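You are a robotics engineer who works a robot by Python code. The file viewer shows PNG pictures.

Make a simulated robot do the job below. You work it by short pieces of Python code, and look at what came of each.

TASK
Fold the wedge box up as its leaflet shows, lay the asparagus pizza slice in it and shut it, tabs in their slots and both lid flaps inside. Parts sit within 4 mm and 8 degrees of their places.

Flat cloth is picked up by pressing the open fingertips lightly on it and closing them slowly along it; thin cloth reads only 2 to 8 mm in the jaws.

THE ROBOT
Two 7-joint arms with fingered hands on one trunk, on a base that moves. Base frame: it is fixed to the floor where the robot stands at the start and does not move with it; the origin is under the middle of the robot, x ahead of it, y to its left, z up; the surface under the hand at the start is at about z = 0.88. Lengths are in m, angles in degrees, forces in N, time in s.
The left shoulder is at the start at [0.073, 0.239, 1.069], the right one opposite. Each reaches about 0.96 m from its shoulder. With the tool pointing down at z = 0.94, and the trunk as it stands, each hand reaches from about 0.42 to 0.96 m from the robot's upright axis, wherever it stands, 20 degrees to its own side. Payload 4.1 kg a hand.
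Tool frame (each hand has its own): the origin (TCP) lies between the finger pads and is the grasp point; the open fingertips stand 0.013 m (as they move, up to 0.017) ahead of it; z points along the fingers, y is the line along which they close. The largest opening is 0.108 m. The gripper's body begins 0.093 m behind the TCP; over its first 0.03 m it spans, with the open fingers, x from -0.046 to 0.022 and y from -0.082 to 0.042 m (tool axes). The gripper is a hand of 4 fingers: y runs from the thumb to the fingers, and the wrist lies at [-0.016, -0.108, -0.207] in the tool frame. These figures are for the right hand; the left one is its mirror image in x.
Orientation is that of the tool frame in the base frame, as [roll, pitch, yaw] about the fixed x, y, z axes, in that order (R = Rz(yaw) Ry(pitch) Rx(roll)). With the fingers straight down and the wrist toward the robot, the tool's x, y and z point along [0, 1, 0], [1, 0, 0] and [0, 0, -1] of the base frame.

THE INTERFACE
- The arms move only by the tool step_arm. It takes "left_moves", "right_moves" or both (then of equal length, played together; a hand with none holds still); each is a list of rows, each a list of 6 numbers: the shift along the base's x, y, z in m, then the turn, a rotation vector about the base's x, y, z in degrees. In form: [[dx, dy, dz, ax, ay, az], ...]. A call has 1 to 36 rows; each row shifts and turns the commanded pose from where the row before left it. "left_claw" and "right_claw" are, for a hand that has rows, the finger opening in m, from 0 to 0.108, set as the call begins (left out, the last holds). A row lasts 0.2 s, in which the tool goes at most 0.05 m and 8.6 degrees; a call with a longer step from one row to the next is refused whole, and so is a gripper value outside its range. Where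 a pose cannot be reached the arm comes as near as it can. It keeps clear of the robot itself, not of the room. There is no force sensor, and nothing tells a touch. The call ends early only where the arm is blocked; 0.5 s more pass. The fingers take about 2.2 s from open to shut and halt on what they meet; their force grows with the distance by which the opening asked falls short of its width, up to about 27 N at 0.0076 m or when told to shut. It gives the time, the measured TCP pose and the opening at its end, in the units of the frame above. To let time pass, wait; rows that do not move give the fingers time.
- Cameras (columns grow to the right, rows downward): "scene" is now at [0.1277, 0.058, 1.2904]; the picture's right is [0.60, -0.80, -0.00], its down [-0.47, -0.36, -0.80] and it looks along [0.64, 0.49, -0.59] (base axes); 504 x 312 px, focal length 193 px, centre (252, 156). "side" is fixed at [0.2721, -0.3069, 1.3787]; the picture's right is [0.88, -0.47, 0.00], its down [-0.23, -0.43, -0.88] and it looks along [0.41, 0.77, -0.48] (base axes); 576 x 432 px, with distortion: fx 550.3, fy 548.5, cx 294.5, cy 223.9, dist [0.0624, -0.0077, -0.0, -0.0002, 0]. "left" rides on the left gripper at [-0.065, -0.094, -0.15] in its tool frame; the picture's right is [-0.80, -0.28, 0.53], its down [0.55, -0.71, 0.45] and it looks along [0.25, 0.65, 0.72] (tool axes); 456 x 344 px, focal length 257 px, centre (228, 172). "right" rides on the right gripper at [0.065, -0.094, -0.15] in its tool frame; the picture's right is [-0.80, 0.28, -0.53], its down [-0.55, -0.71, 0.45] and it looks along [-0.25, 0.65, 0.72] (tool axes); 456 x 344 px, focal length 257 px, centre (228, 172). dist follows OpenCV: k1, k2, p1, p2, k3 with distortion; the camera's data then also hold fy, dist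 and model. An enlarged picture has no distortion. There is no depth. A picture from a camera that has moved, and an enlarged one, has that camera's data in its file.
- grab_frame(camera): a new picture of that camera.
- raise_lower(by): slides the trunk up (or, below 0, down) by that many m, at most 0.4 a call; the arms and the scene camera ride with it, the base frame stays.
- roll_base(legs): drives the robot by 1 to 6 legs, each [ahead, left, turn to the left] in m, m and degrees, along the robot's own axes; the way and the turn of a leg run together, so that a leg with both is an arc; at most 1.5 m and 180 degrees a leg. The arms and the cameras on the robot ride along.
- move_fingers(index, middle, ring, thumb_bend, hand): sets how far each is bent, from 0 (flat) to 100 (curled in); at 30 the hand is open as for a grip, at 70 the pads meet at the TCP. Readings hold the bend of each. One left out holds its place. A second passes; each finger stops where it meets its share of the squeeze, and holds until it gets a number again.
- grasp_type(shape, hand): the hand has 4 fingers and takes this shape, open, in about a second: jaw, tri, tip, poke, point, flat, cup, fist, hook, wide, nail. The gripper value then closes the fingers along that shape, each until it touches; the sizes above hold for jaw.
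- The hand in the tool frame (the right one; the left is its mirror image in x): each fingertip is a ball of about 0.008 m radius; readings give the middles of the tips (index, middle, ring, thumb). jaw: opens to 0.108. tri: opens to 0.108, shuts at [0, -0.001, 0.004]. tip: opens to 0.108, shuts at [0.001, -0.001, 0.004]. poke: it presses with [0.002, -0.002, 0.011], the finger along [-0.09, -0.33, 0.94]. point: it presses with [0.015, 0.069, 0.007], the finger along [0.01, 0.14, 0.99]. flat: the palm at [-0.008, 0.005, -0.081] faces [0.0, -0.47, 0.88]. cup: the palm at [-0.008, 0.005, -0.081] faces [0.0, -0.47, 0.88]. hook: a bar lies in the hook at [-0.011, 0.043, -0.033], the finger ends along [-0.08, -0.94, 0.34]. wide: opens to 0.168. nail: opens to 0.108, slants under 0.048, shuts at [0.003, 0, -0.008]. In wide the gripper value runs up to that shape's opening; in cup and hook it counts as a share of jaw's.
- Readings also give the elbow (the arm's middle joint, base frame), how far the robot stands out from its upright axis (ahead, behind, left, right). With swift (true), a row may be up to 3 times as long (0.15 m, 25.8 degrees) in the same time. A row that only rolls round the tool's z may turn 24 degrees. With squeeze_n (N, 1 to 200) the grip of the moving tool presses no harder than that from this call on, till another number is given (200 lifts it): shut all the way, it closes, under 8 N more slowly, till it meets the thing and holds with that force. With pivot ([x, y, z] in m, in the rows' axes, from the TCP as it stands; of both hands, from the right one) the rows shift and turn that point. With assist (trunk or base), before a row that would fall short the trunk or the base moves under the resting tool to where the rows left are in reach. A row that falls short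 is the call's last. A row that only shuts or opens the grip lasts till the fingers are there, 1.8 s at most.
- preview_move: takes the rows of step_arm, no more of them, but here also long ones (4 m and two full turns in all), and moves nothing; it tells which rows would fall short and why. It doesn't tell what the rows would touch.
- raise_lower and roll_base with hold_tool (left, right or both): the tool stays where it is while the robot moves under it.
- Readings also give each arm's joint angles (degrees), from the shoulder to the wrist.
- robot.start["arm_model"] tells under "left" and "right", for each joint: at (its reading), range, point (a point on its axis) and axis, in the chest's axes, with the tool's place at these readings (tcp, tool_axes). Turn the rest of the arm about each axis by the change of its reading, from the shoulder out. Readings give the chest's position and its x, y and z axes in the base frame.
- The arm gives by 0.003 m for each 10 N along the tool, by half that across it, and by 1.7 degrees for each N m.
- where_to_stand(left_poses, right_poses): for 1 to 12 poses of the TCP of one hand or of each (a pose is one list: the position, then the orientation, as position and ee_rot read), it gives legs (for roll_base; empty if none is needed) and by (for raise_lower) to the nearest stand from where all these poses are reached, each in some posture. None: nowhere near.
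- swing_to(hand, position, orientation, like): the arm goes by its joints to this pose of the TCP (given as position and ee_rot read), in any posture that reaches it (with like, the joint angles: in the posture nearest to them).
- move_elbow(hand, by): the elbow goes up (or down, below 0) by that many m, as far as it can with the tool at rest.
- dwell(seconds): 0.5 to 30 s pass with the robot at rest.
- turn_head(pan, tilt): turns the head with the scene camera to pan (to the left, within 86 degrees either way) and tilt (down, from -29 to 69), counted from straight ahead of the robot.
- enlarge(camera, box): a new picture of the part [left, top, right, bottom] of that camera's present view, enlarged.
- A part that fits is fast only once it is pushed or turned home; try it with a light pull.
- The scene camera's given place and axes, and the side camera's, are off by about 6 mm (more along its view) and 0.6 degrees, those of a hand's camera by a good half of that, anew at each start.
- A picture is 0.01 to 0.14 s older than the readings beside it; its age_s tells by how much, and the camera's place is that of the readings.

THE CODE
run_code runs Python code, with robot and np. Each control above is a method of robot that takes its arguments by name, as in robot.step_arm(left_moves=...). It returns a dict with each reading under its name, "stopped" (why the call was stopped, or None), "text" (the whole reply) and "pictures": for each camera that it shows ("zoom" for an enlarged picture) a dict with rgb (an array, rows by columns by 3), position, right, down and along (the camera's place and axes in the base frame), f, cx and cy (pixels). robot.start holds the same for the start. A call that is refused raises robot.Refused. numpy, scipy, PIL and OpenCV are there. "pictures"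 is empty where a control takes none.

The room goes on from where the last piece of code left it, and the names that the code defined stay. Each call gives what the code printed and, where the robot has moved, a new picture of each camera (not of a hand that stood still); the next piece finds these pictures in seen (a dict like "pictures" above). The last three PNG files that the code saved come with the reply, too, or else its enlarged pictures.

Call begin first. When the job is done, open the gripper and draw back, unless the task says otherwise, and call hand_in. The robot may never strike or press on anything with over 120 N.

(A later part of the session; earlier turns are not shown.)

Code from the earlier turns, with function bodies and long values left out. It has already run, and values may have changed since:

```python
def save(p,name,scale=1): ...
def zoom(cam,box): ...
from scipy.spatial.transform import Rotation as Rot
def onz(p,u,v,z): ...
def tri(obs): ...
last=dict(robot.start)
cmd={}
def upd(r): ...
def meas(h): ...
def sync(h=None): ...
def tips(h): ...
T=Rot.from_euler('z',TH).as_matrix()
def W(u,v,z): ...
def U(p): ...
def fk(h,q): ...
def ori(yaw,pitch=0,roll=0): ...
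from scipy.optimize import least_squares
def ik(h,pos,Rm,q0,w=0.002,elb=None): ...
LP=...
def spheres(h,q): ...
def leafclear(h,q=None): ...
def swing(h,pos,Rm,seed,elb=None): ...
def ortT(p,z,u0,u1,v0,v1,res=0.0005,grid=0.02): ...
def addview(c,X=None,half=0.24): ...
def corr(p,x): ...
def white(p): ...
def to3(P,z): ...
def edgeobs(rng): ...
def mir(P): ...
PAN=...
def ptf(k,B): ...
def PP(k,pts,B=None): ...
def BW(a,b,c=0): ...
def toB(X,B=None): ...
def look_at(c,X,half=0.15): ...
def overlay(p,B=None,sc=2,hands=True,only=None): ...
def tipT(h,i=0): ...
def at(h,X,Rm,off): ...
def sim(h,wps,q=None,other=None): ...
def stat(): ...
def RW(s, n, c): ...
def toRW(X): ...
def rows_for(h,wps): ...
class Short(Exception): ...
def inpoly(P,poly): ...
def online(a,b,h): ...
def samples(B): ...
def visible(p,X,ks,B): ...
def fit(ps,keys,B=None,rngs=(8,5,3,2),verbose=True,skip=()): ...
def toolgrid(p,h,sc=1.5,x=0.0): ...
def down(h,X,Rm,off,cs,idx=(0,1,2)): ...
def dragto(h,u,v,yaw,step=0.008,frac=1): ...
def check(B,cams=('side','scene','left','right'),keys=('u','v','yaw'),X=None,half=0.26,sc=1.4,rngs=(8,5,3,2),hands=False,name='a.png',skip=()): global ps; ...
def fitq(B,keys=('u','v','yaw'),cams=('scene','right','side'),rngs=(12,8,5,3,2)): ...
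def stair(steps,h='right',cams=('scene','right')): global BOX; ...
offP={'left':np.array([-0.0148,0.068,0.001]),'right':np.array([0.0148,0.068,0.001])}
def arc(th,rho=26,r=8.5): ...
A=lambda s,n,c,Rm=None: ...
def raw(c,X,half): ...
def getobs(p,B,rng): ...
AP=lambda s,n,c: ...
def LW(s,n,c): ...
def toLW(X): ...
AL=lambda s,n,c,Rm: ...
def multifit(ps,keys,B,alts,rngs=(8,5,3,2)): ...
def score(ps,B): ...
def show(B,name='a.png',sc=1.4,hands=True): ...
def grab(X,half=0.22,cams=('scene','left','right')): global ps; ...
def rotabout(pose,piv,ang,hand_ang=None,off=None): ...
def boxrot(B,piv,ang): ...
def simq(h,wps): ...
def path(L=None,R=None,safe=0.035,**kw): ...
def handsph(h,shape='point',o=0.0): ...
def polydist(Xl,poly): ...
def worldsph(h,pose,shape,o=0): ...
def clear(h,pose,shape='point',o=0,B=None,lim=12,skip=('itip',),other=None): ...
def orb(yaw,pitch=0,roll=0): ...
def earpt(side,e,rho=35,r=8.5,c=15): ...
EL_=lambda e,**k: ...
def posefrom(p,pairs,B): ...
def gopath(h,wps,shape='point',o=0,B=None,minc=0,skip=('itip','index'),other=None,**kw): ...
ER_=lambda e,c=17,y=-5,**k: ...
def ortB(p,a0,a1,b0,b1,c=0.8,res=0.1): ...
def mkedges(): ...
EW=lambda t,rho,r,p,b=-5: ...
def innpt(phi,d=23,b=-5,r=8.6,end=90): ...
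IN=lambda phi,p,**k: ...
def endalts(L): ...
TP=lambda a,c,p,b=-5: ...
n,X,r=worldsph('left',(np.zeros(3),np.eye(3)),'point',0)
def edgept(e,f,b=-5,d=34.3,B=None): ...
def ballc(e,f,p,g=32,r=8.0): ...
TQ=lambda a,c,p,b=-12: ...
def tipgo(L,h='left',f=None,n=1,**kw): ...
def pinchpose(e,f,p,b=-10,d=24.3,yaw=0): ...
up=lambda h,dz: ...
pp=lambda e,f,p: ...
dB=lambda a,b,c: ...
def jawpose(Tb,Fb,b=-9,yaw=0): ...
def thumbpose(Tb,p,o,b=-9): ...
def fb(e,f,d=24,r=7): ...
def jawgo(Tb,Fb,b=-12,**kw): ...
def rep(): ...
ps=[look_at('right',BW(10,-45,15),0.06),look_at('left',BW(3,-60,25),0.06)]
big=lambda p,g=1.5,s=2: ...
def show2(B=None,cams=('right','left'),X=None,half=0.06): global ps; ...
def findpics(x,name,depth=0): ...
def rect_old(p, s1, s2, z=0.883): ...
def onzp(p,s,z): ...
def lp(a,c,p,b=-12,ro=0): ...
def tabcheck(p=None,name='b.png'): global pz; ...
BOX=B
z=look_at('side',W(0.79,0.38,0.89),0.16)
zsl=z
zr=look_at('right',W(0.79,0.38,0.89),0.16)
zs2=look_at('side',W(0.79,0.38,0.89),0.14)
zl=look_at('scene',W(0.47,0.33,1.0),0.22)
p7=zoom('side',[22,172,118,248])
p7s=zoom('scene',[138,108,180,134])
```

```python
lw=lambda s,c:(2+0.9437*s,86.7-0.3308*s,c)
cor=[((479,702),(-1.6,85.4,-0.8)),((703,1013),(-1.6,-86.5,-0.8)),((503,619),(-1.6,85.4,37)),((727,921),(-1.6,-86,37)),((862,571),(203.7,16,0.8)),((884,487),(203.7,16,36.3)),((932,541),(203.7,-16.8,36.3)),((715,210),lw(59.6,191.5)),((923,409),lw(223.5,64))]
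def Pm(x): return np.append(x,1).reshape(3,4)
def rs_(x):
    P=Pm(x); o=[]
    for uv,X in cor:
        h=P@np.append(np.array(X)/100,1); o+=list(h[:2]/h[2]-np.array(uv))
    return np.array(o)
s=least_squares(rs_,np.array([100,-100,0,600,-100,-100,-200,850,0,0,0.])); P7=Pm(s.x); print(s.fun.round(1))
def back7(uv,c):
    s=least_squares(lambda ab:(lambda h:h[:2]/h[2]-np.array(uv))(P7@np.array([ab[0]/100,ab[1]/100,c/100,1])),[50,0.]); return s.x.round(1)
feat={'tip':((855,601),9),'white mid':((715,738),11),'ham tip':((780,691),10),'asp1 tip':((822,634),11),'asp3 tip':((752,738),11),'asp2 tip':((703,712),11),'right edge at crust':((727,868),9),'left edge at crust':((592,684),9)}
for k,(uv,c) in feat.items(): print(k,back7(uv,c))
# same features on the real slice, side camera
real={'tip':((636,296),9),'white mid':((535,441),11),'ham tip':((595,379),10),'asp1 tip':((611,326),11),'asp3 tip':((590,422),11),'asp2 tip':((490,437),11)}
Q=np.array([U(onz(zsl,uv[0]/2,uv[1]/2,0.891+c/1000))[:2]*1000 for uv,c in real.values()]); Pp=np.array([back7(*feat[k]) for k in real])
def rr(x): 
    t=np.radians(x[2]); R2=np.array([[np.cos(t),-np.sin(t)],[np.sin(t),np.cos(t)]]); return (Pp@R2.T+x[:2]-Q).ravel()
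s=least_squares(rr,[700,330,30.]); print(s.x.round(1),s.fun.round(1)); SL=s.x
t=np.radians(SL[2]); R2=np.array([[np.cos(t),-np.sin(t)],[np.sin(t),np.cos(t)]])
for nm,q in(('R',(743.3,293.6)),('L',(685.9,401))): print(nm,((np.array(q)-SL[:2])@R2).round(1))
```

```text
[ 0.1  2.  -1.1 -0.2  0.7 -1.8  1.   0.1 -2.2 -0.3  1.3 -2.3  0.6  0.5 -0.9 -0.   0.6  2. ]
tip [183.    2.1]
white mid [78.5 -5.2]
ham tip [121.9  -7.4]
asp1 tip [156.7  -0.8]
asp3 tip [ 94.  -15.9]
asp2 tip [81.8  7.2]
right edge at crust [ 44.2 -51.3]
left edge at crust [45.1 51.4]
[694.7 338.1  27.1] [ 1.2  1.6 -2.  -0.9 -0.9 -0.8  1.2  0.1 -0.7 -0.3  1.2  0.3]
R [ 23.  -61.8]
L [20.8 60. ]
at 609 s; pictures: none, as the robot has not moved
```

```python
import contextlib,time
@contextlib.contextmanager
def vchest(u,v,hd,z):
    old=(last['chest position'],last['chest axes'])
    Rz=T@Rot.from_euler('z',hd,degrees=True).as_matrix()
    last['chest position']=list(W(u,v,z)+Rz@[0.005,0.002,0]); last['chest axes']=Rz.T.tolist()
    try: yield
    finally: last['chest position'],last['chest axes']=old
SEED={'left':np.array([10,50,-30,120,30,-50,10.]),'right':np.array([60,45,-70,115,40,-45,40.])}
Xc=W(0.724,0.353,0.903)
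t0=time.time(); res=[]
for h in('left','right'):
  for (v,hd) in ([(0.0,10),(0.1,-10),(0.2,-30),(0.1,-30),(0.3,-40),(0.3,-20),(-0.1,0),(0.4,-40)] if h=='left' else [(0.0,50),(0.1,50),(0.2,50),(0.1,70),(0.3,50),(0.3,30),(0.2,70),(0.4,40),(0.0,70)]):
    for z in(1.3,1.43):
      for p in(-5,-25):
        with vchest(0.0,v,hd,z):
            best=None
            for elb in(1.25,1.38):
                q,e=ik(h,Xc,ori(27,p),SEED[h],elb=elb)
                if e<0.3:
                    c=leafclear(h,q)
                    if best is None or c>best[0]: best=(round(c,3),h,v,hd,z,p,q.round(0).tolist(),U(fk(h,q)[2][3]).round(2).tolist())
            if best: res.append(best)
res.sort(reverse=True)
for r_ in res[:16]: print(r_)
print(time.time()-t0)
```

```text
(0.08, 'right', 0.3, 50, 1.43, -25, [45.0, 76.0, -92.0, 93.0, 60.0, -37.0, 70.0], [0.6, 0.11, 1.37])
(0.08, 'right', 0.3, 50, 1.3, -25, [73.0, 88.0, -113.0, 108.0, 70.0, -39.0, 69.0], [0.6, 0.1, 1.36])
(0.08, 'right', 0.2, 70, 1.43, -25, [16.0, 86.0, -68.0, 96.0, 59.0, -35.0, 77.0], [0.63, 0.12, 1.38])
(0.08, 'right', 0.2, 70, 1.3, -25, [42.0, 103.0, -89.0, 110.0, 70.0, -36.0, 75.0], [0.62, 0.11, 1.37])
(0.08, 'right', 0.2, 50, 1.43, -25, [57.0, 65.0, -102.0, 86.0, 66.0, -38.0, 73.0], [0.62, 0.1, 1.37])
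(0.08, 'right', 0.2, 50, 1.3, -25, [82.0, 74.0, -120.0, 101.0, 76.0, -38.0, 74.0], [0.62, 0.1, 1.36])
(0.08, 'right', 0.1, 70, 1.43, -25, [39.0, 79.0, -86.0, 88.0, 66.0, -37.0, 78.0], [0.63, 0.1, 1.37])
(0.08, 'right', 0.1, 70, 1.3, -25, [67.0, 92.0, -109.0, 102.0, 75.0, -40.0, 77.0], [0.63, 0.09, 1.36])
(0.08, 'right', 0.1, 50, 1.43, -25, [66.0, 52.0, -109.0, 73.0, 79.0, -37.0, 70.0], [0.61, 0.1, 1.36])
(0.08, 'right', 0.1, 50, 1.3, -25, [87.0, 60.0, -124.0, 89.0, 88.0, -38.0, 72.0], [0.61, 0.1, 1.36])
(0.08, 'right', 0.0, 70, 1.43, -25, [55.0, 67.0, -100.0, 75.0, 79.0, -37.0, 74.0], [0.62, 0.1, 1.37])
(0.08, 'right', 0.0, 70, 1.3, -25, [79.0, 78.0, -120.0, 90.0, 87.0, -39.0, 75.0], [0.62, 0.09, 1.36])
(0.078, 'right', 0.3, 30, 1.3, -25, [89.0, 55.0, -123.0, 94.0, 85.0, -36.0, 63.0], [0.58, 0.12, 1.36])
(0.076, 'right', 0.3, 30, 1.43, -25, [69.0, 48.0, -111.0, 78.0, 75.0, -36.0, 61.0], [0.57, 0.13, 1.37])
(0.076, 'left', 0.4, -40, 1.3, -25, [78.0, 74.0, -112.0, 105.0, 73.0, -53.0, 122.0], [0.59, 0.61, 1.35])
(0.075, 'right', 0.4, 40, 1.43, -25, [49.0, 73.0, -95.0, 92.0, 63.0, -35.0, 60.0], [0.57, 0.13, 1.37])
30.225717306137085
at 609 s; pictures: none, as the robot has not moved
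```

```python
t0=time.time(); res=[]
seedsR=[np.array([66,52,-100,73,79,-50,-100.]),np.array([60,40,-60,70,-70,60,60.])]
for h in('right',):
  for (v,hd) in [(0.0,50),(0.1,50),(0.2,50),(0.1,70),(0.3,50),(0.2,70),(0.0,70),(0.3,70),(0.2,90)]:
    for z in(1.27,1.43):
      for si,sd in enumerate(seedsR):
        with vchest(-0.02,v,hd,z):
            for elb in(1.3,):
                q,e=ik(h,Xc,ori(207,-10),sd,elb=elb)
                if e<0.3:
                    res.append((round(leafclear(h,q),3),h,v,hd,z,si,q.round(0).tolist(),U(fk(h,q)[2][3]).round(2).tolist()))
res.sort(reverse=True)
for r_ in res[:24]: print(r_)
print(time.time()-t0)
```

```text
(0.072, 'right', 0.3, 70, 1.43, 1, [5.0, 75.0, -39.0, 53.0, -77.0, 81.0, 9.0], [0.59, 0.2, 1.31])
(0.072, 'right', 0.3, 70, 1.43, 0, [6.0, 79.0, -41.0, 78.0, 102.0, -76.0, -148.0], [0.59, 0.2, 1.34])
(0.072, 'right', 0.3, 70, 1.27, 1, [13.0, 100.0, -58.0, 73.0, -56.0, 78.0, 12.0], [0.6, 0.19, 1.31])
(0.072, 'right', 0.3, 70, 1.27, 0, [35.0, 103.0, -74.0, 95.0, 122.0, -73.0, -148.0], [0.6, 0.21, 1.34])
(0.072, 'right', 0.3, 50, 1.43, 1, [44.0, 58.0, -75.0, 41.0, -75.0, 83.0, 9.0], [0.58, 0.2, 1.3])
(0.072, 'right', 0.3, 50, 1.43, 0, [43.0, 61.0, -69.0, 68.0, 99.0, -82.0, -147.0], [0.58, 0.19, 1.31])
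(0.072, 'right', 0.3, 50, 1.27, 1, [67.0, 76.0, -101.0, 64.0, -59.0, 83.0, 15.0], [0.6, 0.17, 1.29])
(0.072, 'right', 0.3, 50, 1.27, 0, [69.0, 77.0, -93.0, 86.0, 116.0, -82.0, -142.0], [0.6, 0.16, 1.3])
(0.072, 'right', 0.2, 90, 1.43, 1, [-21.0, 73.0, -15.0, 48.0, -72.0, 80.0, 7.0], [0.58, 0.21, 1.31])
(0.072, 'right', 0.2, 90, 1.43, 0, [-18.0, 83.0, -29.0, 72.0, 117.0, -68.0, -153.0], [0.6, 0.24, 1.37])
(0.072, 'right', 0.2, 90, 1.27, 1, [23.0, 110.0, -101.0, 75.0, -24.0, 64.0, -6.0], [0.59, 0.28, 1.37])
(0.072, 'right', 0.2, 90, 1.27, 0, [63.0, 112.0, -122.0, 87.0, 139.0, -64.0, -161.0], [0.59, 0.28, 1.38])
(0.072, 'right', 0.2, 70, 1.43, 1, [25.0, 70.0, -58.0, 45.0, -71.0, 81.0, 12.0], [0.59, 0.19, 1.3])
(0.072, 'right', 0.2, 70, 1.43, 0, [22.0, 72.0, -50.0, 71.0, 101.0, -80.0, -144.0], [0.6, 0.18, 1.31])
(0.072, 'right', 0.2, 70, 1.27, 1, [44.0, 91.0, -83.0, 67.0, -56.0, 81.0, 17.0], [0.61, 0.16, 1.29])
(0.072, 'right', 0.2, 70, 1.27, 0, [48.0, 93.0, -78.0, 88.0, 120.0, -79.0, -141.0], [0.61, 0.16, 1.31])
(0.072, 'right', 0.2, 50, 1.43, 0, [54.0, 48.0, -78.0, 51.0, 104.0, -83.0, -149.0], [0.57, 0.19, 1.3])
(0.072, 'right', 0.2, 50, 1.27, 0, [76.0, 64.0, -99.0, 74.0, 122.0, -82.0, -142.0], [0.6, 0.16, 1.29])
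(0.072, 'right', 0.1, 70, 1.43, 1, [41.0, 59.0, -78.0, 27.0, -62.0, 84.0, 9.0], [0.58, 0.2, 1.29])
(0.072, 'right', 0.1, 70, 1.43, 0, [41.0, 63.0, -66.0, 54.0, 107.0, -81.0, -146.0], [0.59, 0.18, 1.31])
(0.072, 'right', 0.1, 70, 1.27, 0, [64.0, 81.0, -92.0, 76.0, 124.0, -81.0, -140.0], [0.61, 0.15, 1.3])
(0.071, 'right', 0.2, 50, 1.27, 1, [75.0, 62.0, -112.0, 53.0, -49.0, 84.0, 16.0], [0.6, 0.16, 1.28])
(0.071, 'right', 0.1, 70, 1.27, 1, [62.0, 80.0, -102.0, 55.0, -48.0, 83.0, 18.0], [0.61, 0.16, 1.28])
(0.068, 'right', 0.0, 70, 1.27, 0, [74.0, 64.0, -104.0, 53.0, 133.0, -85.0, -145.0], [0.58, 0.17, 1.28])
8.883930206298828
at 609 s; pictures: none, as the robot has not moved
```

```python
path(R=[(W(0.30,-0.42,1.15),ori(45,5))],quiet=True)
grab(BW(60,0,20),0.2,cams=('scene','left'))
B=multifit(ps,['u','v','yaw'],BOX,[{}],rngs=(5,3,2)); BOX=B
gopath('left',[lp(-10,95,5,-20),lp(3,60,0,-20),lp(3,18,0,-20)],shape='jaw',o=0.028,B=BOX,skip=(),other=('right',cmd['right'],'point'))
path(L=[cmd['left']],lclaw=0.0,squeeze_n=14,quiet=True); upd(robot.dwell(seconds=0.6)); rep()
path(L=[up('left',0.001)],quiet=True)
B=dragto('left',0.405,-0.045,-58)
path(L=[up('left',-0.001)],quiet=True)
BOX=B; grab(BW(80,0,40),0.22,cams=('scene','left','right'))
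B=multifit(ps,['u','v','yaw','lid'],BOX,[{}],rngs=(8,5,3,2)); BOX=B; show(B,'a.png',1.2); stat()
```

```text
{'u': 0.3124, 'v': -0.0935, 'yaw': -23.4} score 138.01
closest {'end': ('ttip', 10), 'sp': ('ttip', 10), 'inn': ('itip', 11), 'floor': ('itip', 9), 'table': ('itip', 11)}
left at [0.3263 0.0151 0.9054] err mm [-0.7  0.3  2.2] deg [ 0.1 -0.2 -0.1] open 0.0272 elbow [-0.0906, 0.1755, 1.0643]
0.0026 thumb [-8.3 20. ] idx [ 9.8 19.5] mid [ 9. 20.] ring [ 6.8 23.3] R [ 129.9 -236.9  273.2]
left at [0.3819 0.0989 0.906 ] err mm [0.2 1.5 1.8] deg [0.1 0.  0. ] open 0.003 elbow [-0.0454, 0.1949, 1.1412]
{'u': 0.3997, 'v': -0.0435, 'yaw': -52.5, 'lid': 6.1} score 258.28
leaf L/R 0.137 0.598 arms 0.343
at 621 s; pictures: scene, right, left, side, a.png
```

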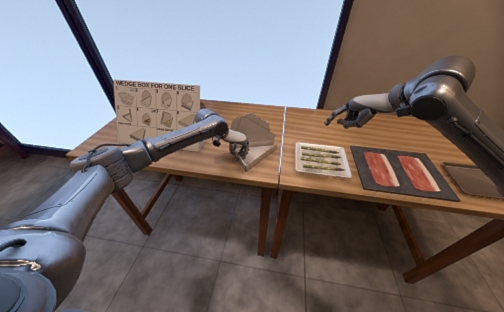

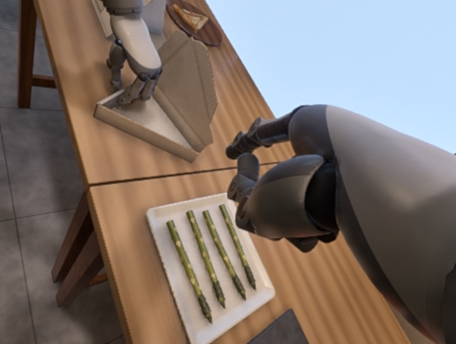

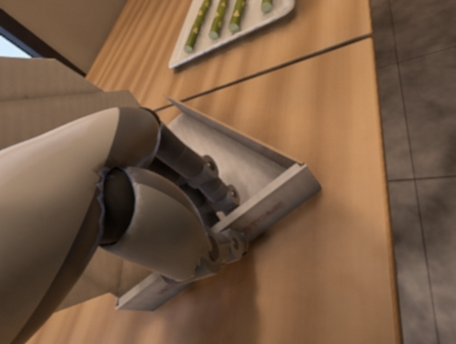

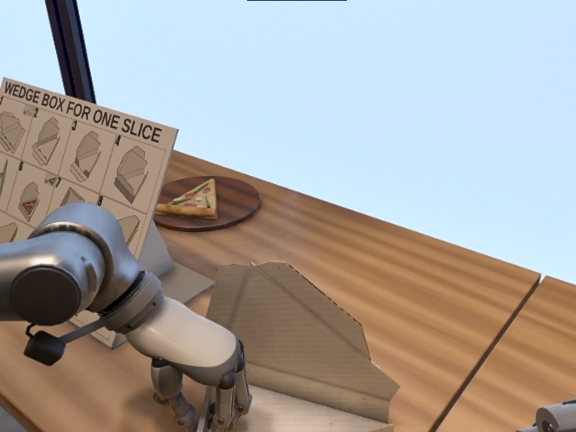

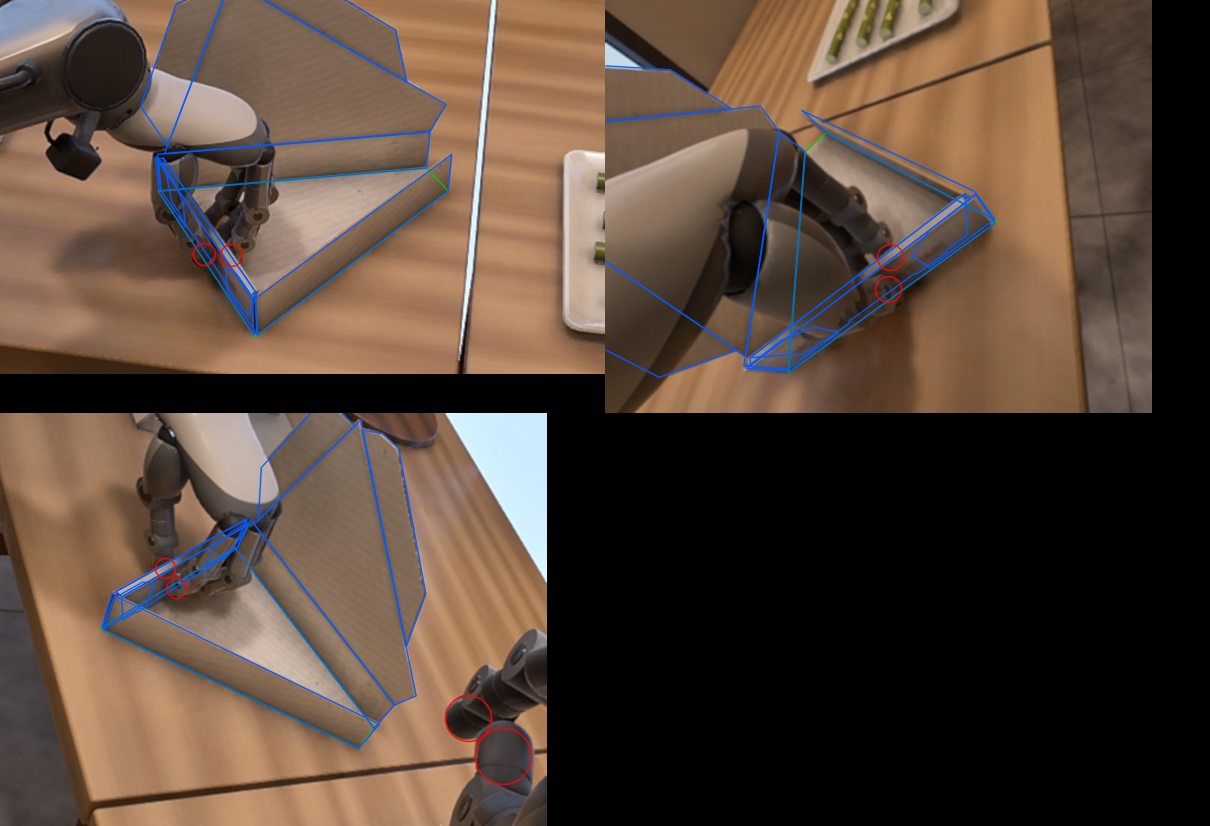

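```python
def lidflat(s,n): return np.array([2,86.7])+s*np.array([0.9437,-0.3308])+n*np.array([0.3308,0.9437])
def lidpt(s,n,r,lid,B=None): return PP('lid',[*lidflat(s,n),r],dict(B or BOX,lid=lid))
Rl=orb(95,28)
LF=lambda lid,r=7.5: at('right',lidpt(115,112,r,lid),Rl,offP['right'])
oth=('left',cmd['left'],'jaw',0.003)
print(sim('right',[LF(6,60),LF(6),LF(-20),LF(-45)]))
gopath('right',[LF(6,70),LF(6,14)],B=BOX,other=oth)
for l in(0,-10,-20,-30):
    gopath('right',[LF(l)],B=dict(BOX,lid=l),other=oth,minc=-99,step=0.005,quiet=True); print(l,((tips('right')[0]-lidpt(115,112,7.5,l))*1000).round(1))
grab(BW(90,40,80),0.22,cams=('scene','side','right'))
B=multifit(ps,['u','v','yaw','lid','wl'],BOX,[{'lid':-30},{'lid':-20}],rngs=(8,5,3,2)); show(B,'a.png',1.2); stat()
```

```text
sim right [ 63.   7. -47.  45.  53. -23.  -3.] err 0.0 leaf 0.279 arms 0.066
[ 63.3559   6.8941 -47.4385  45.4468  53.3203 -23.0938  -3.0065]
closest {'hand': ('itip', 'mid', 26)}
right at [0.4776 0.0279 0.9606] err mm [-0.8 -0.  -1. ] deg [0.3 0.1 0.1] open 0.0001 elbow [0.2321, -0.4454, 1.0446]
closest {}
0 [-2.  -1.9  0.3]
closest {}
-10 [-0.3  1.2 -0.8]
closest {}
-20 [-2.  -0.  -0.5]
closest {}
-30 [-1.6  0.4  1.1]
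{'u': 0.3997, 'v': -0.0426, 'yaw': -49.8, 'lid': -27.2, 'wl': 89.4} score 171.5
leaf L/R 0.137 0.287 arms 0.071
at 629 s; pictures: scene, right, side, a.png
```

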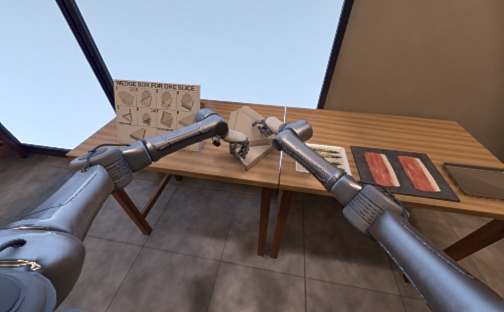

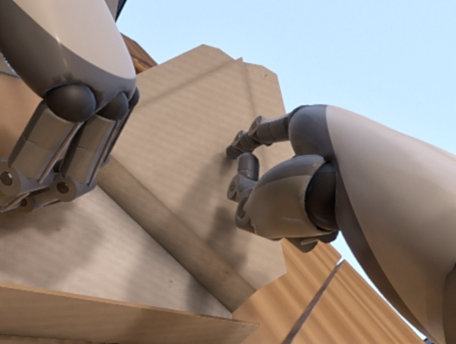

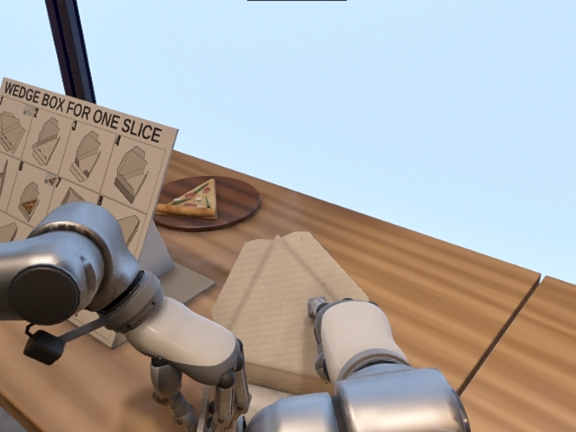

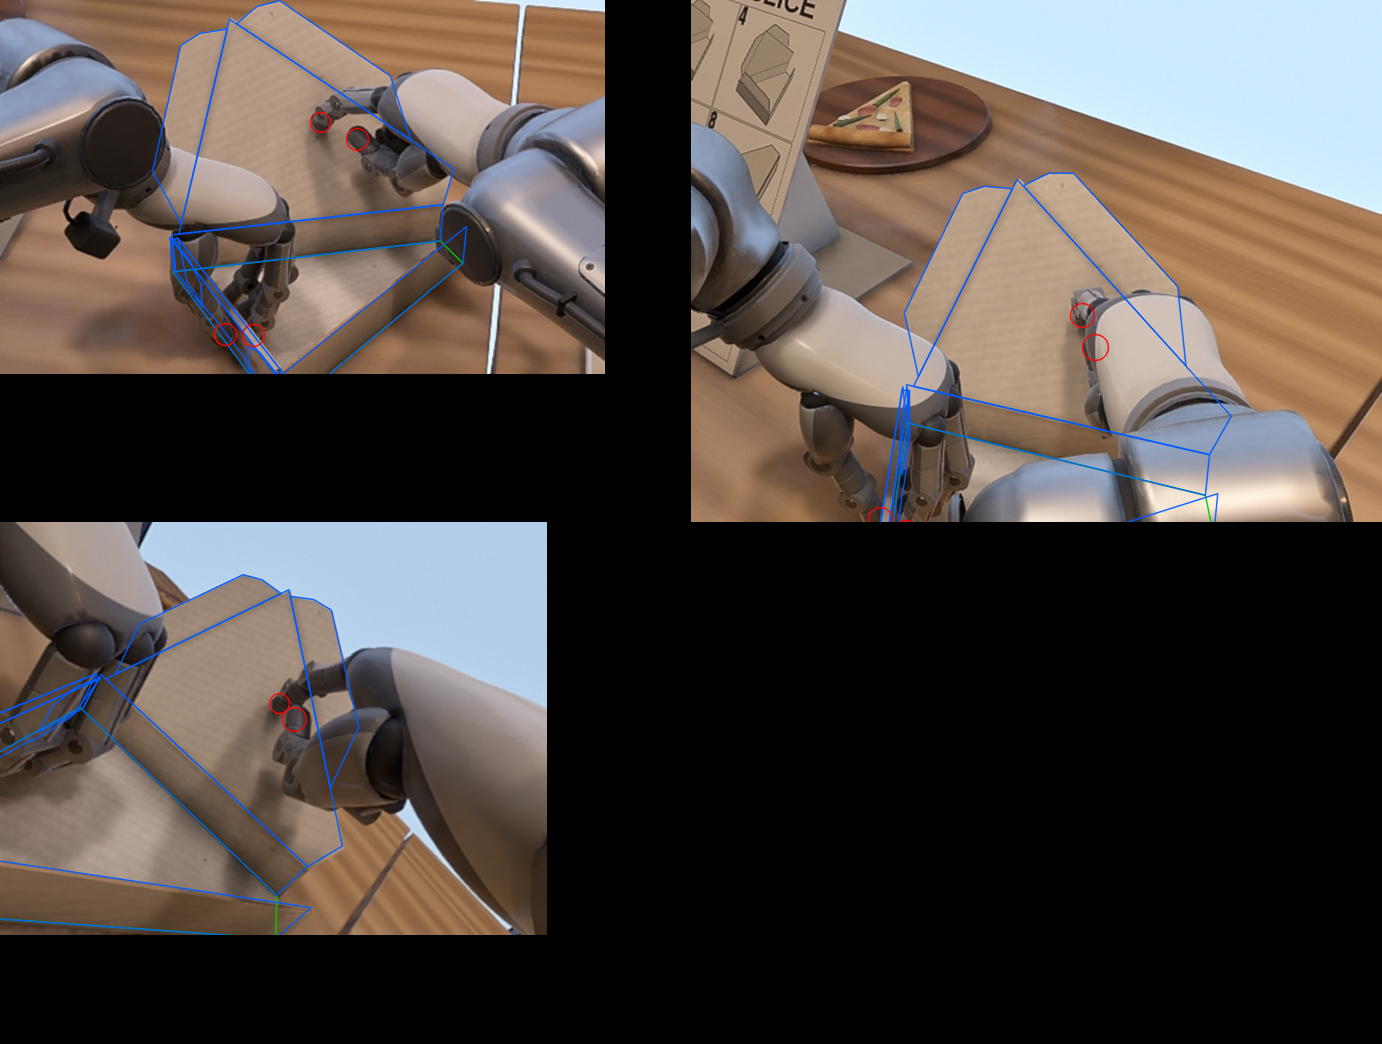

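```python
BOX=B; Rl=cmd['right'][1]
for l in(-38,-48):
    gopath('right',[LF(l)],B=dict(BOX,lid=l),other=oth,minc=-99,step=0.005,quiet=True); print(l,((tips('right')[0]-lidpt(115,112,7.5,l))*1000).round(1))
grab(BW(90,40,80),0.22,cams=('scene','side','right'))
B=multifit(ps,['u','v','yaw','lid','wl'],BOX,[{'lid':-45},{'lid':-35}],rngs=(8,5,3,2))
path(R=[LF(-20),LF(0,30),(W(0.30,-0.42,1.15),ori(45,5))],quiet=True)
path(L=[cmd['left']],lclaw=0.028,quiet=True); upd(robot.dwell(seconds=0.5))
path(L=[up('left',0.07),(W(0.22,0.02,1.12),ori(-40,5))],quiet=True)
grab(BW(90,20,60),0.22,cams=('scene','side','right','left'))
B=multifit(ps,['u','v','yaw','lid','wl'],B,[{'lid':-20},{'lid':-10}],rngs=(8,5,3,2)); BOX=B; show(B,'a.png',1.1); stat()
```

```text
closest {}
-38 [ 0.3 -0.7  0.9]
closest {}
-48 [-2.7 -1.6 -0.6]
{'u': 0.3993, 'v': -0.0424, 'yaw': -48.1, 'lid': -48.1, 'wl': 91.0} score 177.09
{'u': 0.4004, 'v': -0.0427, 'yaw': -52.4, 'lid': -22.5, 'wl': 89.5} score 363.34
leaf L/R 0.313 0.597 arms 0.344
at 643 s; pictures: scene, right, left, side, a.png
```

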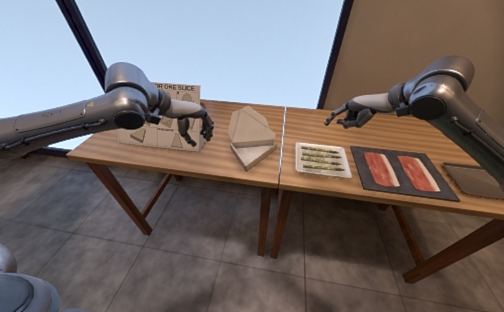

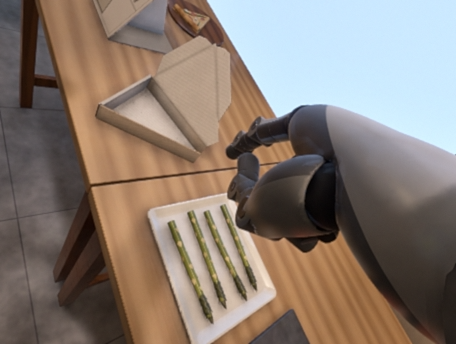

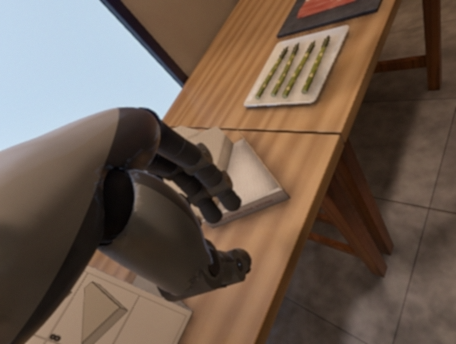

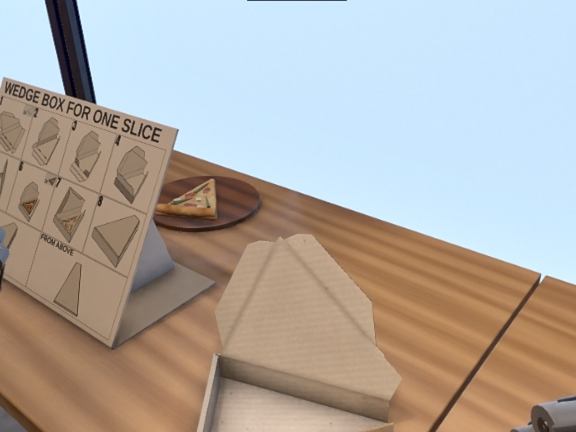

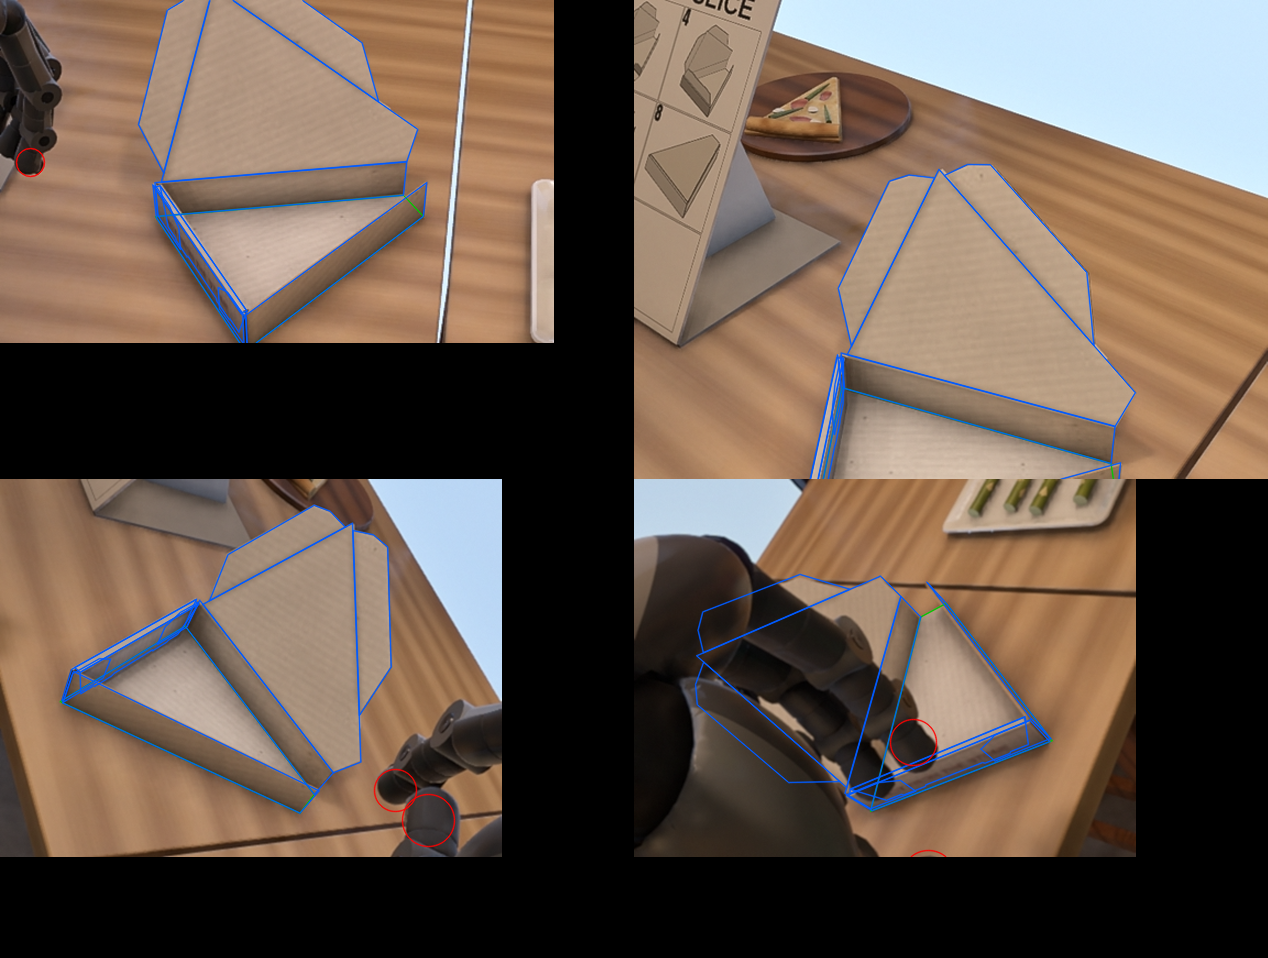

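```python
def boxpts(B=None):
    B=B or BOX; out=[]
    for k in('lid','fs','fe','wr','end'):
        P=np.array(PAN[k][2],float)
        for a_,b_ in zip(P,np.roll(P,-1,0)):
            out+=list(PP(k,[a_+(b_-a_)*t for t in np.linspace(0,1,6)],B))
    return np.array(out)@T
BP=boxpts()
def boxclear(h,q=None):
    sp=spheres(h,last[h+'_joint angles'] if q is None else q)
    return float((np.linalg.norm(sp[:,None,:3]-BP[None],axis=2)-sp[:,3:4]).min())
poses=[at('right',W(0.730,0.302,0.903),ori(92,0),offP['right']),at('right',W(0.812,0.335,0.903),ori(92,0),offP['right']),(W(0.769,0.363,0.905),ori(77,0)),(W(0.769,0.363,1.0),ori(77,0))]
res=[]
for (v,hd) in [(0.0,50),(0.1,50),(0.0,65),(0.1,65),(-0.08,65),(0.2,50),(0.2,65)]:
  for z in(1.27,1.36,1.43):
    for elb in (1.22,1.3):
        with vchest(-0.02,v,hd,z):
            o=[]; q=SEED['right']
            for P in poses:
                q,e=ik('right',P[0],P[1],q,elb=elb); o.append((e,leafclear('right',q),boxclear('right',q),q[3]))
            o=np.array(o)
            if o[:,0].max()<0.3: res.append((round(min(o[:,1].min(),o[:,2].min()),3),v,hd,z,elb,o[:,1].round(3).tolist(),o[:,2].min().round(3),o[:,3].min().round(0),q.round(0).tolist(),U(fk('right',q)[2][3]).round(2).tolist()))
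res.sort(reverse=True)
for r_ in res[:14]: print(r_)
```

```text
(np.float64(0.077), 0.2, 65, 1.43, 1.3, [0.077, 0.09, 0.077, 0.093], np.float64(0.15), np.float64(37.0), [-7.0, 75.0, -15.0, 70.0, -67.0, 37.0, 129.0], [0.56, 0.01, 1.32])
(np.float64(0.077), 0.2, 65, 1.36, 1.3, [0.077, 0.107, 0.077, 0.093], np.float64(0.151), np.float64(53.0), [-10.0, 85.0, -15.0, 77.0, -59.0, 35.0, 132.0], [0.57, 0.0, 1.32])
(np.float64(0.077), 0.2, 65, 1.27, 1.3, [0.077, 0.111, 0.077, 0.093], np.float64(0.17), np.float64(68.0), [17.0, 109.0, -61.0, 90.0, -16.0, 24.0, 110.0], [0.57, 0.03, 1.37])
(np.float64(0.077), 0.2, 65, 1.27, 1.22, [0.077, 0.084, 0.077, 0.092], np.float64(0.079), np.float64(56.0), [-16.0, 83.0, 9.0, 80.0, -74.0, 52.0, 143.0], [0.56, -0.01, 1.23])
(np.float64(0.077), 0.1, 65, 1.43, 1.3, [0.077, 0.108, 0.077, 0.093], np.float64(0.151), np.float64(36.0), [15.0, 74.0, -37.0, 65.0, -67.0, 33.0, 136.0], [0.59, -0.01, 1.32])
(np.float64(0.077), 0.1, 65, 1.36, 1.3, [0.077, 0.123, 0.077, 0.093], np.float64(0.132), np.float64(62.0), [13.0, 83.0, -30.0, 95.0, 82.0, -36.0, 0.0], [0.6, -0.03, 1.31])
(np.float64(0.077), 0.1, 65, 1.27, 1.3, [0.077, 0.128, 0.077, 0.093], np.float64(0.136), np.float64(72.0), [26.0, 96.0, -44.0, 100.0, 94.0, -34.0, 1.0], [0.6, -0.03, 1.31])
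(np.float64(0.077), 0.1, 50, 1.36, 1.3, [0.077, 0.117, 0.077, 0.093], np.float64(0.128), np.float64(51.0), [51.0, 70.0, -65.0, 86.0, 83.0, -36.0, -0.0], [0.59, -0.03, 1.31])
(np.float64(0.077), 0.1, 50, 1.27, 1.3, [0.077, 0.127, 0.077, 0.093], np.float64(0.127), np.float64(62.0), [69.0, 77.0, -83.0, 92.0, 94.0, -34.0, 1.0], [0.6, -0.03, 1.31])
(np.float64(0.077), 0.0, 65, 1.36, 1.3, [0.077, 0.13, 0.077, 0.093], np.float64(0.135), np.float64(53.0), [38.0, 77.0, -54.0, 85.0, 81.0, -35.0, 5.0], [0.61, -0.04, 1.31])
(np.float64(0.077), 0.0, 65, 1.27, 1.3, [0.077, 0.139, 0.077, 0.093], np.float64(0.138), np.float64(65.0), [59.0, 87.0, -75.0, 91.0, 92.0, -34.0, 6.0], [0.61, -0.04, 1.31])
(np.float64(0.077), 0.0, 50, 1.27, 1.3, [0.077, 0.121, 0.077, 0.093], np.float64(0.128), np.float64(47.0), [80.0, 64.0, -94.0, 78.0, 101.0, -33.0, 1.0], [0.6, -0.03, 1.31])
(np.float64(0.077), -0.08, 65, 1.36, 1.3, [0.077, 0.113, 0.077, 0.093], np.float64(0.134), np.float64(35.0), [53.0, 69.0, -68.0, 73.0, 86.0, -34.0, 4.0], [0.61, -0.04, 1.31])
(np.float64(0.077), -0.08, 65, 1.27, 1.3, [0.077, 0.133, 0.077, 0.093], np.float64(0.134), np.float64(52.0), [73.0, 76.0, -90.0, 78.0, 99.0, -32.0, 5.0], [0.61, -0.04, 1.32])
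at 643 s; pictures: none, as the robot has not moved
```

```python
def basepose():
    x,y,hd=last['robot x, y, heading']; u,v,_=U(np.array([x,y,0])); return u,v,hd-22.8
def RF(ah,le,z):
    u,v,hd=basepose(); t=np.radians(hd); return W(u+ah*np.cos(t)-le*np.sin(t),v+ah*np.sin(t)+le*np.cos(t),z)
upd(robot.raise_lower(by=0.06)); sync('left'); sync('right')
path(L=[(RF(0.44,0.25,1.24),ori(-10,10))],R=[(RF(0.45,-0.45,1.24),ori(30,5))])
path(R=[(RF(0.30,-0.56,1.22),ori(20,0))])
print(last['left_joint angles'],last['right_joint angles'],last['left_elbow'],last['right_elbow'],last['stands out'])
r=upd(robot.roll_base(legs=[[0.25,0.2,0],[0,0,65]])); sync('left'); sync('right'); print(r['stopped'],basepose()); stat()
upd(robot.turn_head(pan=-40,tilt=35))
```

```text
Traceback (most recent call last):
  File "code124", line 6, in <module>
    path(L=[(RF(0.44,0.25,1.24),ori(-10,10))],R=[(RF(0.45,-0.45,1.24),ori(30,5))])
    ~~~~^^^^^^^^^^^^^^^^^^^^^^^^^^^^^^^^^^^^^^^^^^^^^^^^^^^^^^^^^^^^^^^^^^^^^^^^^^
  File "code58", line 19, in path
    return _path2(L=L,R=R,**kw)
  File "code19", line 18, in path
    if not t.startswith('every row is in reach'): raise Short(t)
                                                  ^^^^^^^^^^^^^^
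Short: left hand would fall short: row 1 (row 1: joint 4 at its end (1 is at the shoulder); short by 0.089 m and 18.0 degrees; another posture of the arm reaches the last pose; with assist the robot looks for a place from which the rows are in reach)
left fingertips at the last pose, as now bent (base frame): [[0.099, 0.04, 1.241], [0.094, 0.059, 1.241], [0.09, 0.076, 1.244], [0.053, 0.04, 1.234]]
at 644 s; pictures: scene, right, left, side
```

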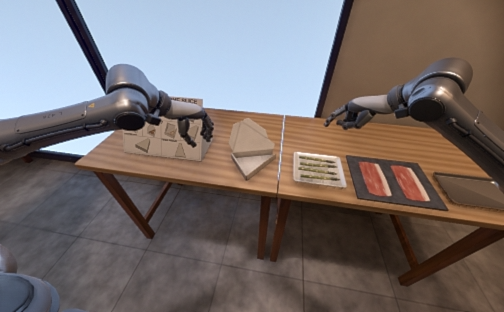

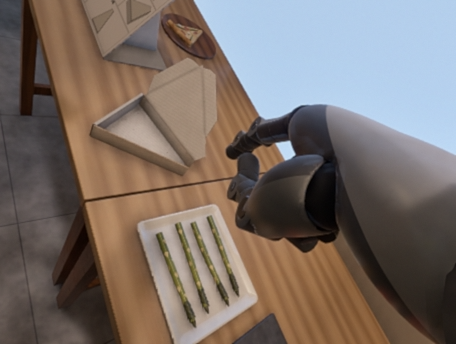

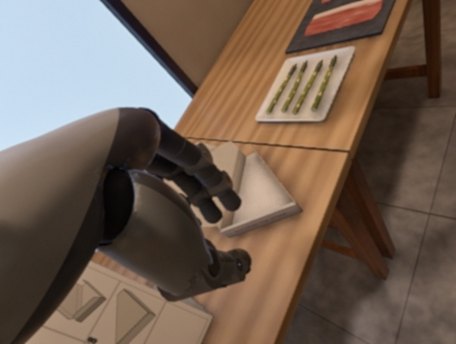

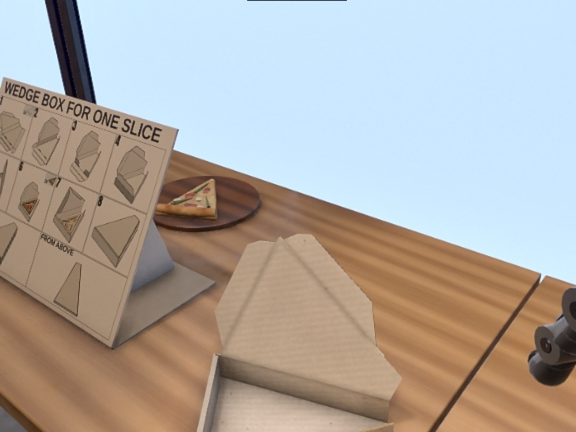

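```python
path(L=[(RF(0.56,0.28,1.20),ori(-25,8))],R=[(RF(0.50,-0.42,1.22),ori(30,5))])
path(R=[(RF(0.33,-0.58,1.21),ori(15,0))])
print(last['left_joint angles'],last['right_joint angles'],last['left_elbow'],last['right_elbow'],last['stands out'])
r=upd(robot.roll_base(legs=[[0.13,0.12,0],[0,0,65]])); sync('left'); sync('right'); print(r['stopped'],basepose()); stat()
upd(robot.turn_head(pan=-50,tilt=40))
```

```text
left at [0.1762 0.1178 1.2003] err mm [ 2.1 -1.2  0.3] deg [-0.4  0.2  0.2] open 0.0277 elbow [-0.2695, 0.2796, 1.3353]
right at [ 0.3885 -0.5499  1.2202] err mm [-1.6 -0.4  0.2] deg [-0.   0.1  0.2] open 0.1038 elbow [0.1021, -0.8895, 1.2925]
right at [ 0.2942 -0.7634  1.2097] err mm [-1.3 -0.5 -0.3] deg [ 0.3 -0.  -0.1] open 0.1038 elbow [-0.0465, -0.9115, 1.2095]
[42.2, 85.2, -35.1, 137.6, 63.6, -58.4, 45.7] [-28.6, 63.5, 63.3, 128.9, 94.6, -92.1, -1.9] [-0.2718, 0.2799, 1.3409] [-0.0465, -0.9115, 1.2095] [0.624, 0.289, 0.668, 0.673]
None (np.float64(-0.22663075441479028), np.float64(-0.11463420586100394), 64.2)
leaf L/R 0.733 0.247 arms 0.347
at 655 s; pictures: scene, right, left, side
```

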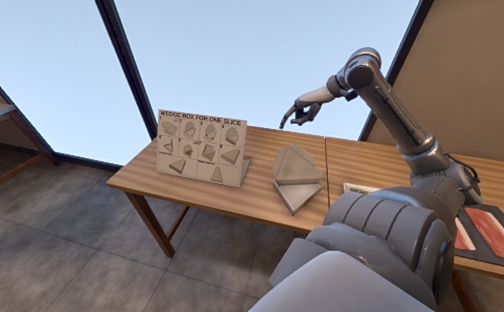

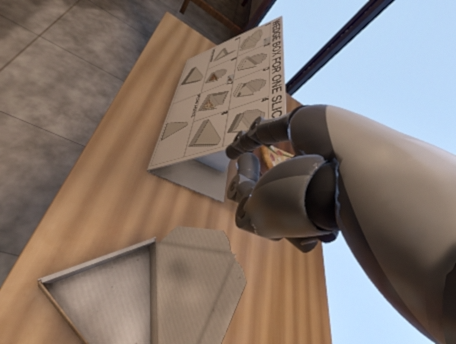

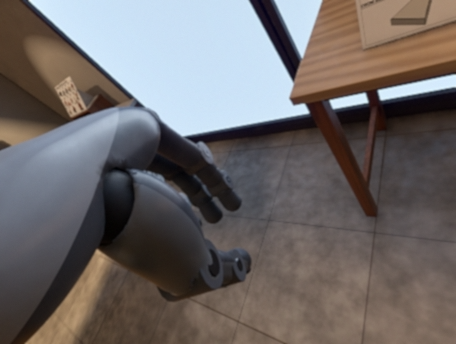

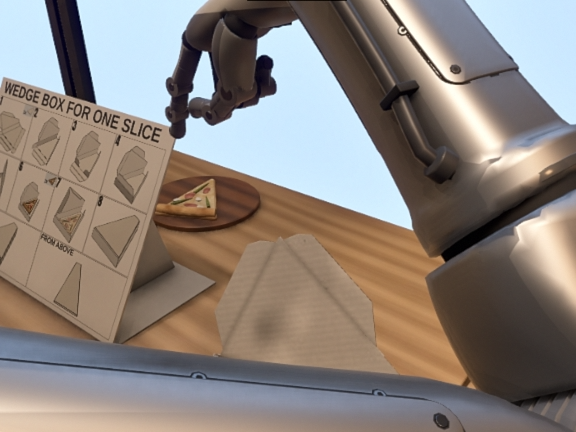

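```python
def leg(du,dv,turn=0):
    t=np.radians(basepose()[2]); return [float(du*np.cos(t)+dv*np.sin(t)),float(-du*np.sin(t)+dv*np.cos(t)),turn]
r=upd(robot.move_elbow(hand='right',by=0.12)); print(last['right_joint angles'],U(np.array(last['right_elbow'])).round(3),boxclear('right'))
u0,v0,_=basepose()
r=upd(robot.roll_base(legs=[leg(0.15,0.03),leg(-0.02-u0-0.15,0.03-v0-0.03)])); sync('left'); sync('right'); print(r['stopped'],basepose()); stat()
print(last['right_joint angles'],U(np.array(last['right_elbow'])).round(3),U(meas('right')[0]).round(3),boxclear('right'))
upd(robot.turn_head(pan=-45,tilt=35))
zr=look_at('right',W(0.78,0.38,0.89),0.16); save(big(zr,1.3,2.5),'a.png')
```

```text
[-58.1, 73.0, 71.1, 127.9, 101.9, -67.7, -5.1] [ 0.259 -0.465  1.333] 0.22138244907085344
None (np.float64(-0.020326551928750193), np.float64(0.028287122276538172), 64.5)
leaf L/R 0.555 0.165 arms 0.345
[-57.9, 73.0, 71.0, 127.9, 101.9, -67.7, -5.0] [ 0.468 -0.318  1.333] [0.65  0.076 1.209] 0.25685330282277874
at 660 s; pictures: scene, right, left, side, a.png
```

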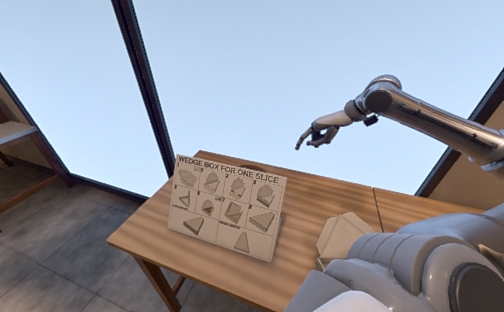

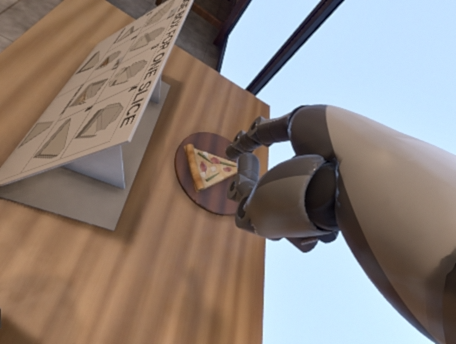

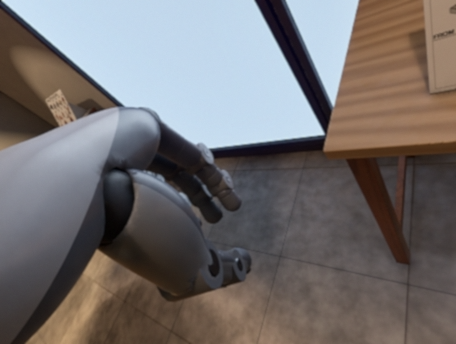

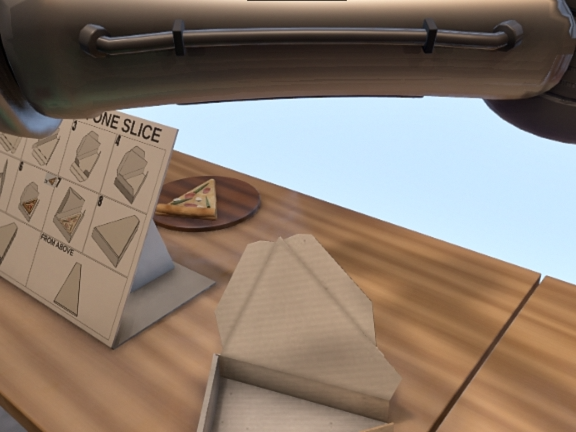

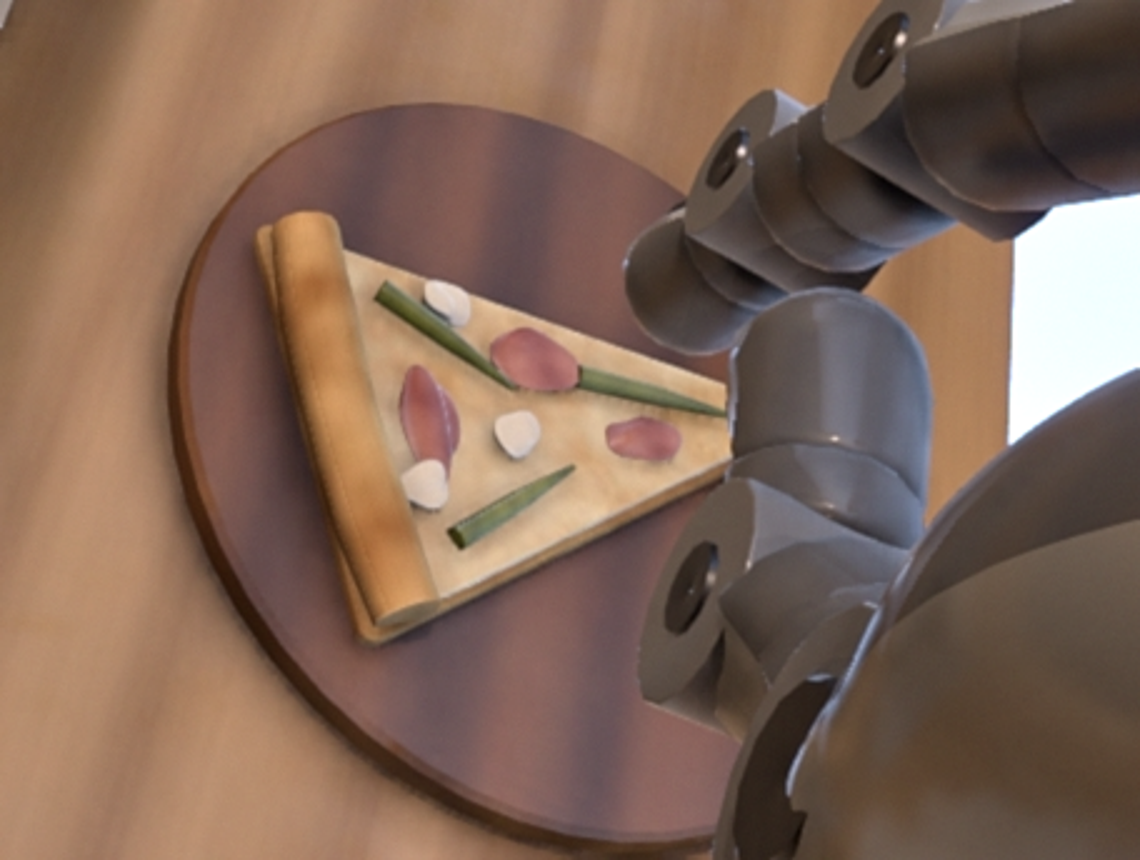

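```python
zr1=zr
w=[(W(0.78,0.10,1.16),ori(85,0)),(W(0.83,0.20,1.06),ori(90,0))]
sim('right',w)
def st():
    print('q',np.round(last['right_joint angles']),'elbow',U(np.array(last['right_elbow'])).round(3),'leaf',round(leafclear('right'),3),'box',round(boxclear('right'),3))
for x in w: path(R=[x],quiet=True); st()
zr=look_at('right',W(0.78,0.37,0.89),0.15); save(big(zr,1.3,2.5),'a.png')
```

```text
sim right [  4.  84.  -2.  82. 105. -61. -38.] err 0.0 leaf 0.174 arms 0.345
q [-37.  83.  46.  99. 106. -68. -28.] elbow [ 0.535 -0.245  1.324] leaf 0.226 box 0.238
q [  3.  84.  -1.  82. 106. -60. -38.] elbow [ 0.589 -0.14   1.291] leaf 0.188 box 0.168
at 664 s; pictures: scene, right, side, a.png
```

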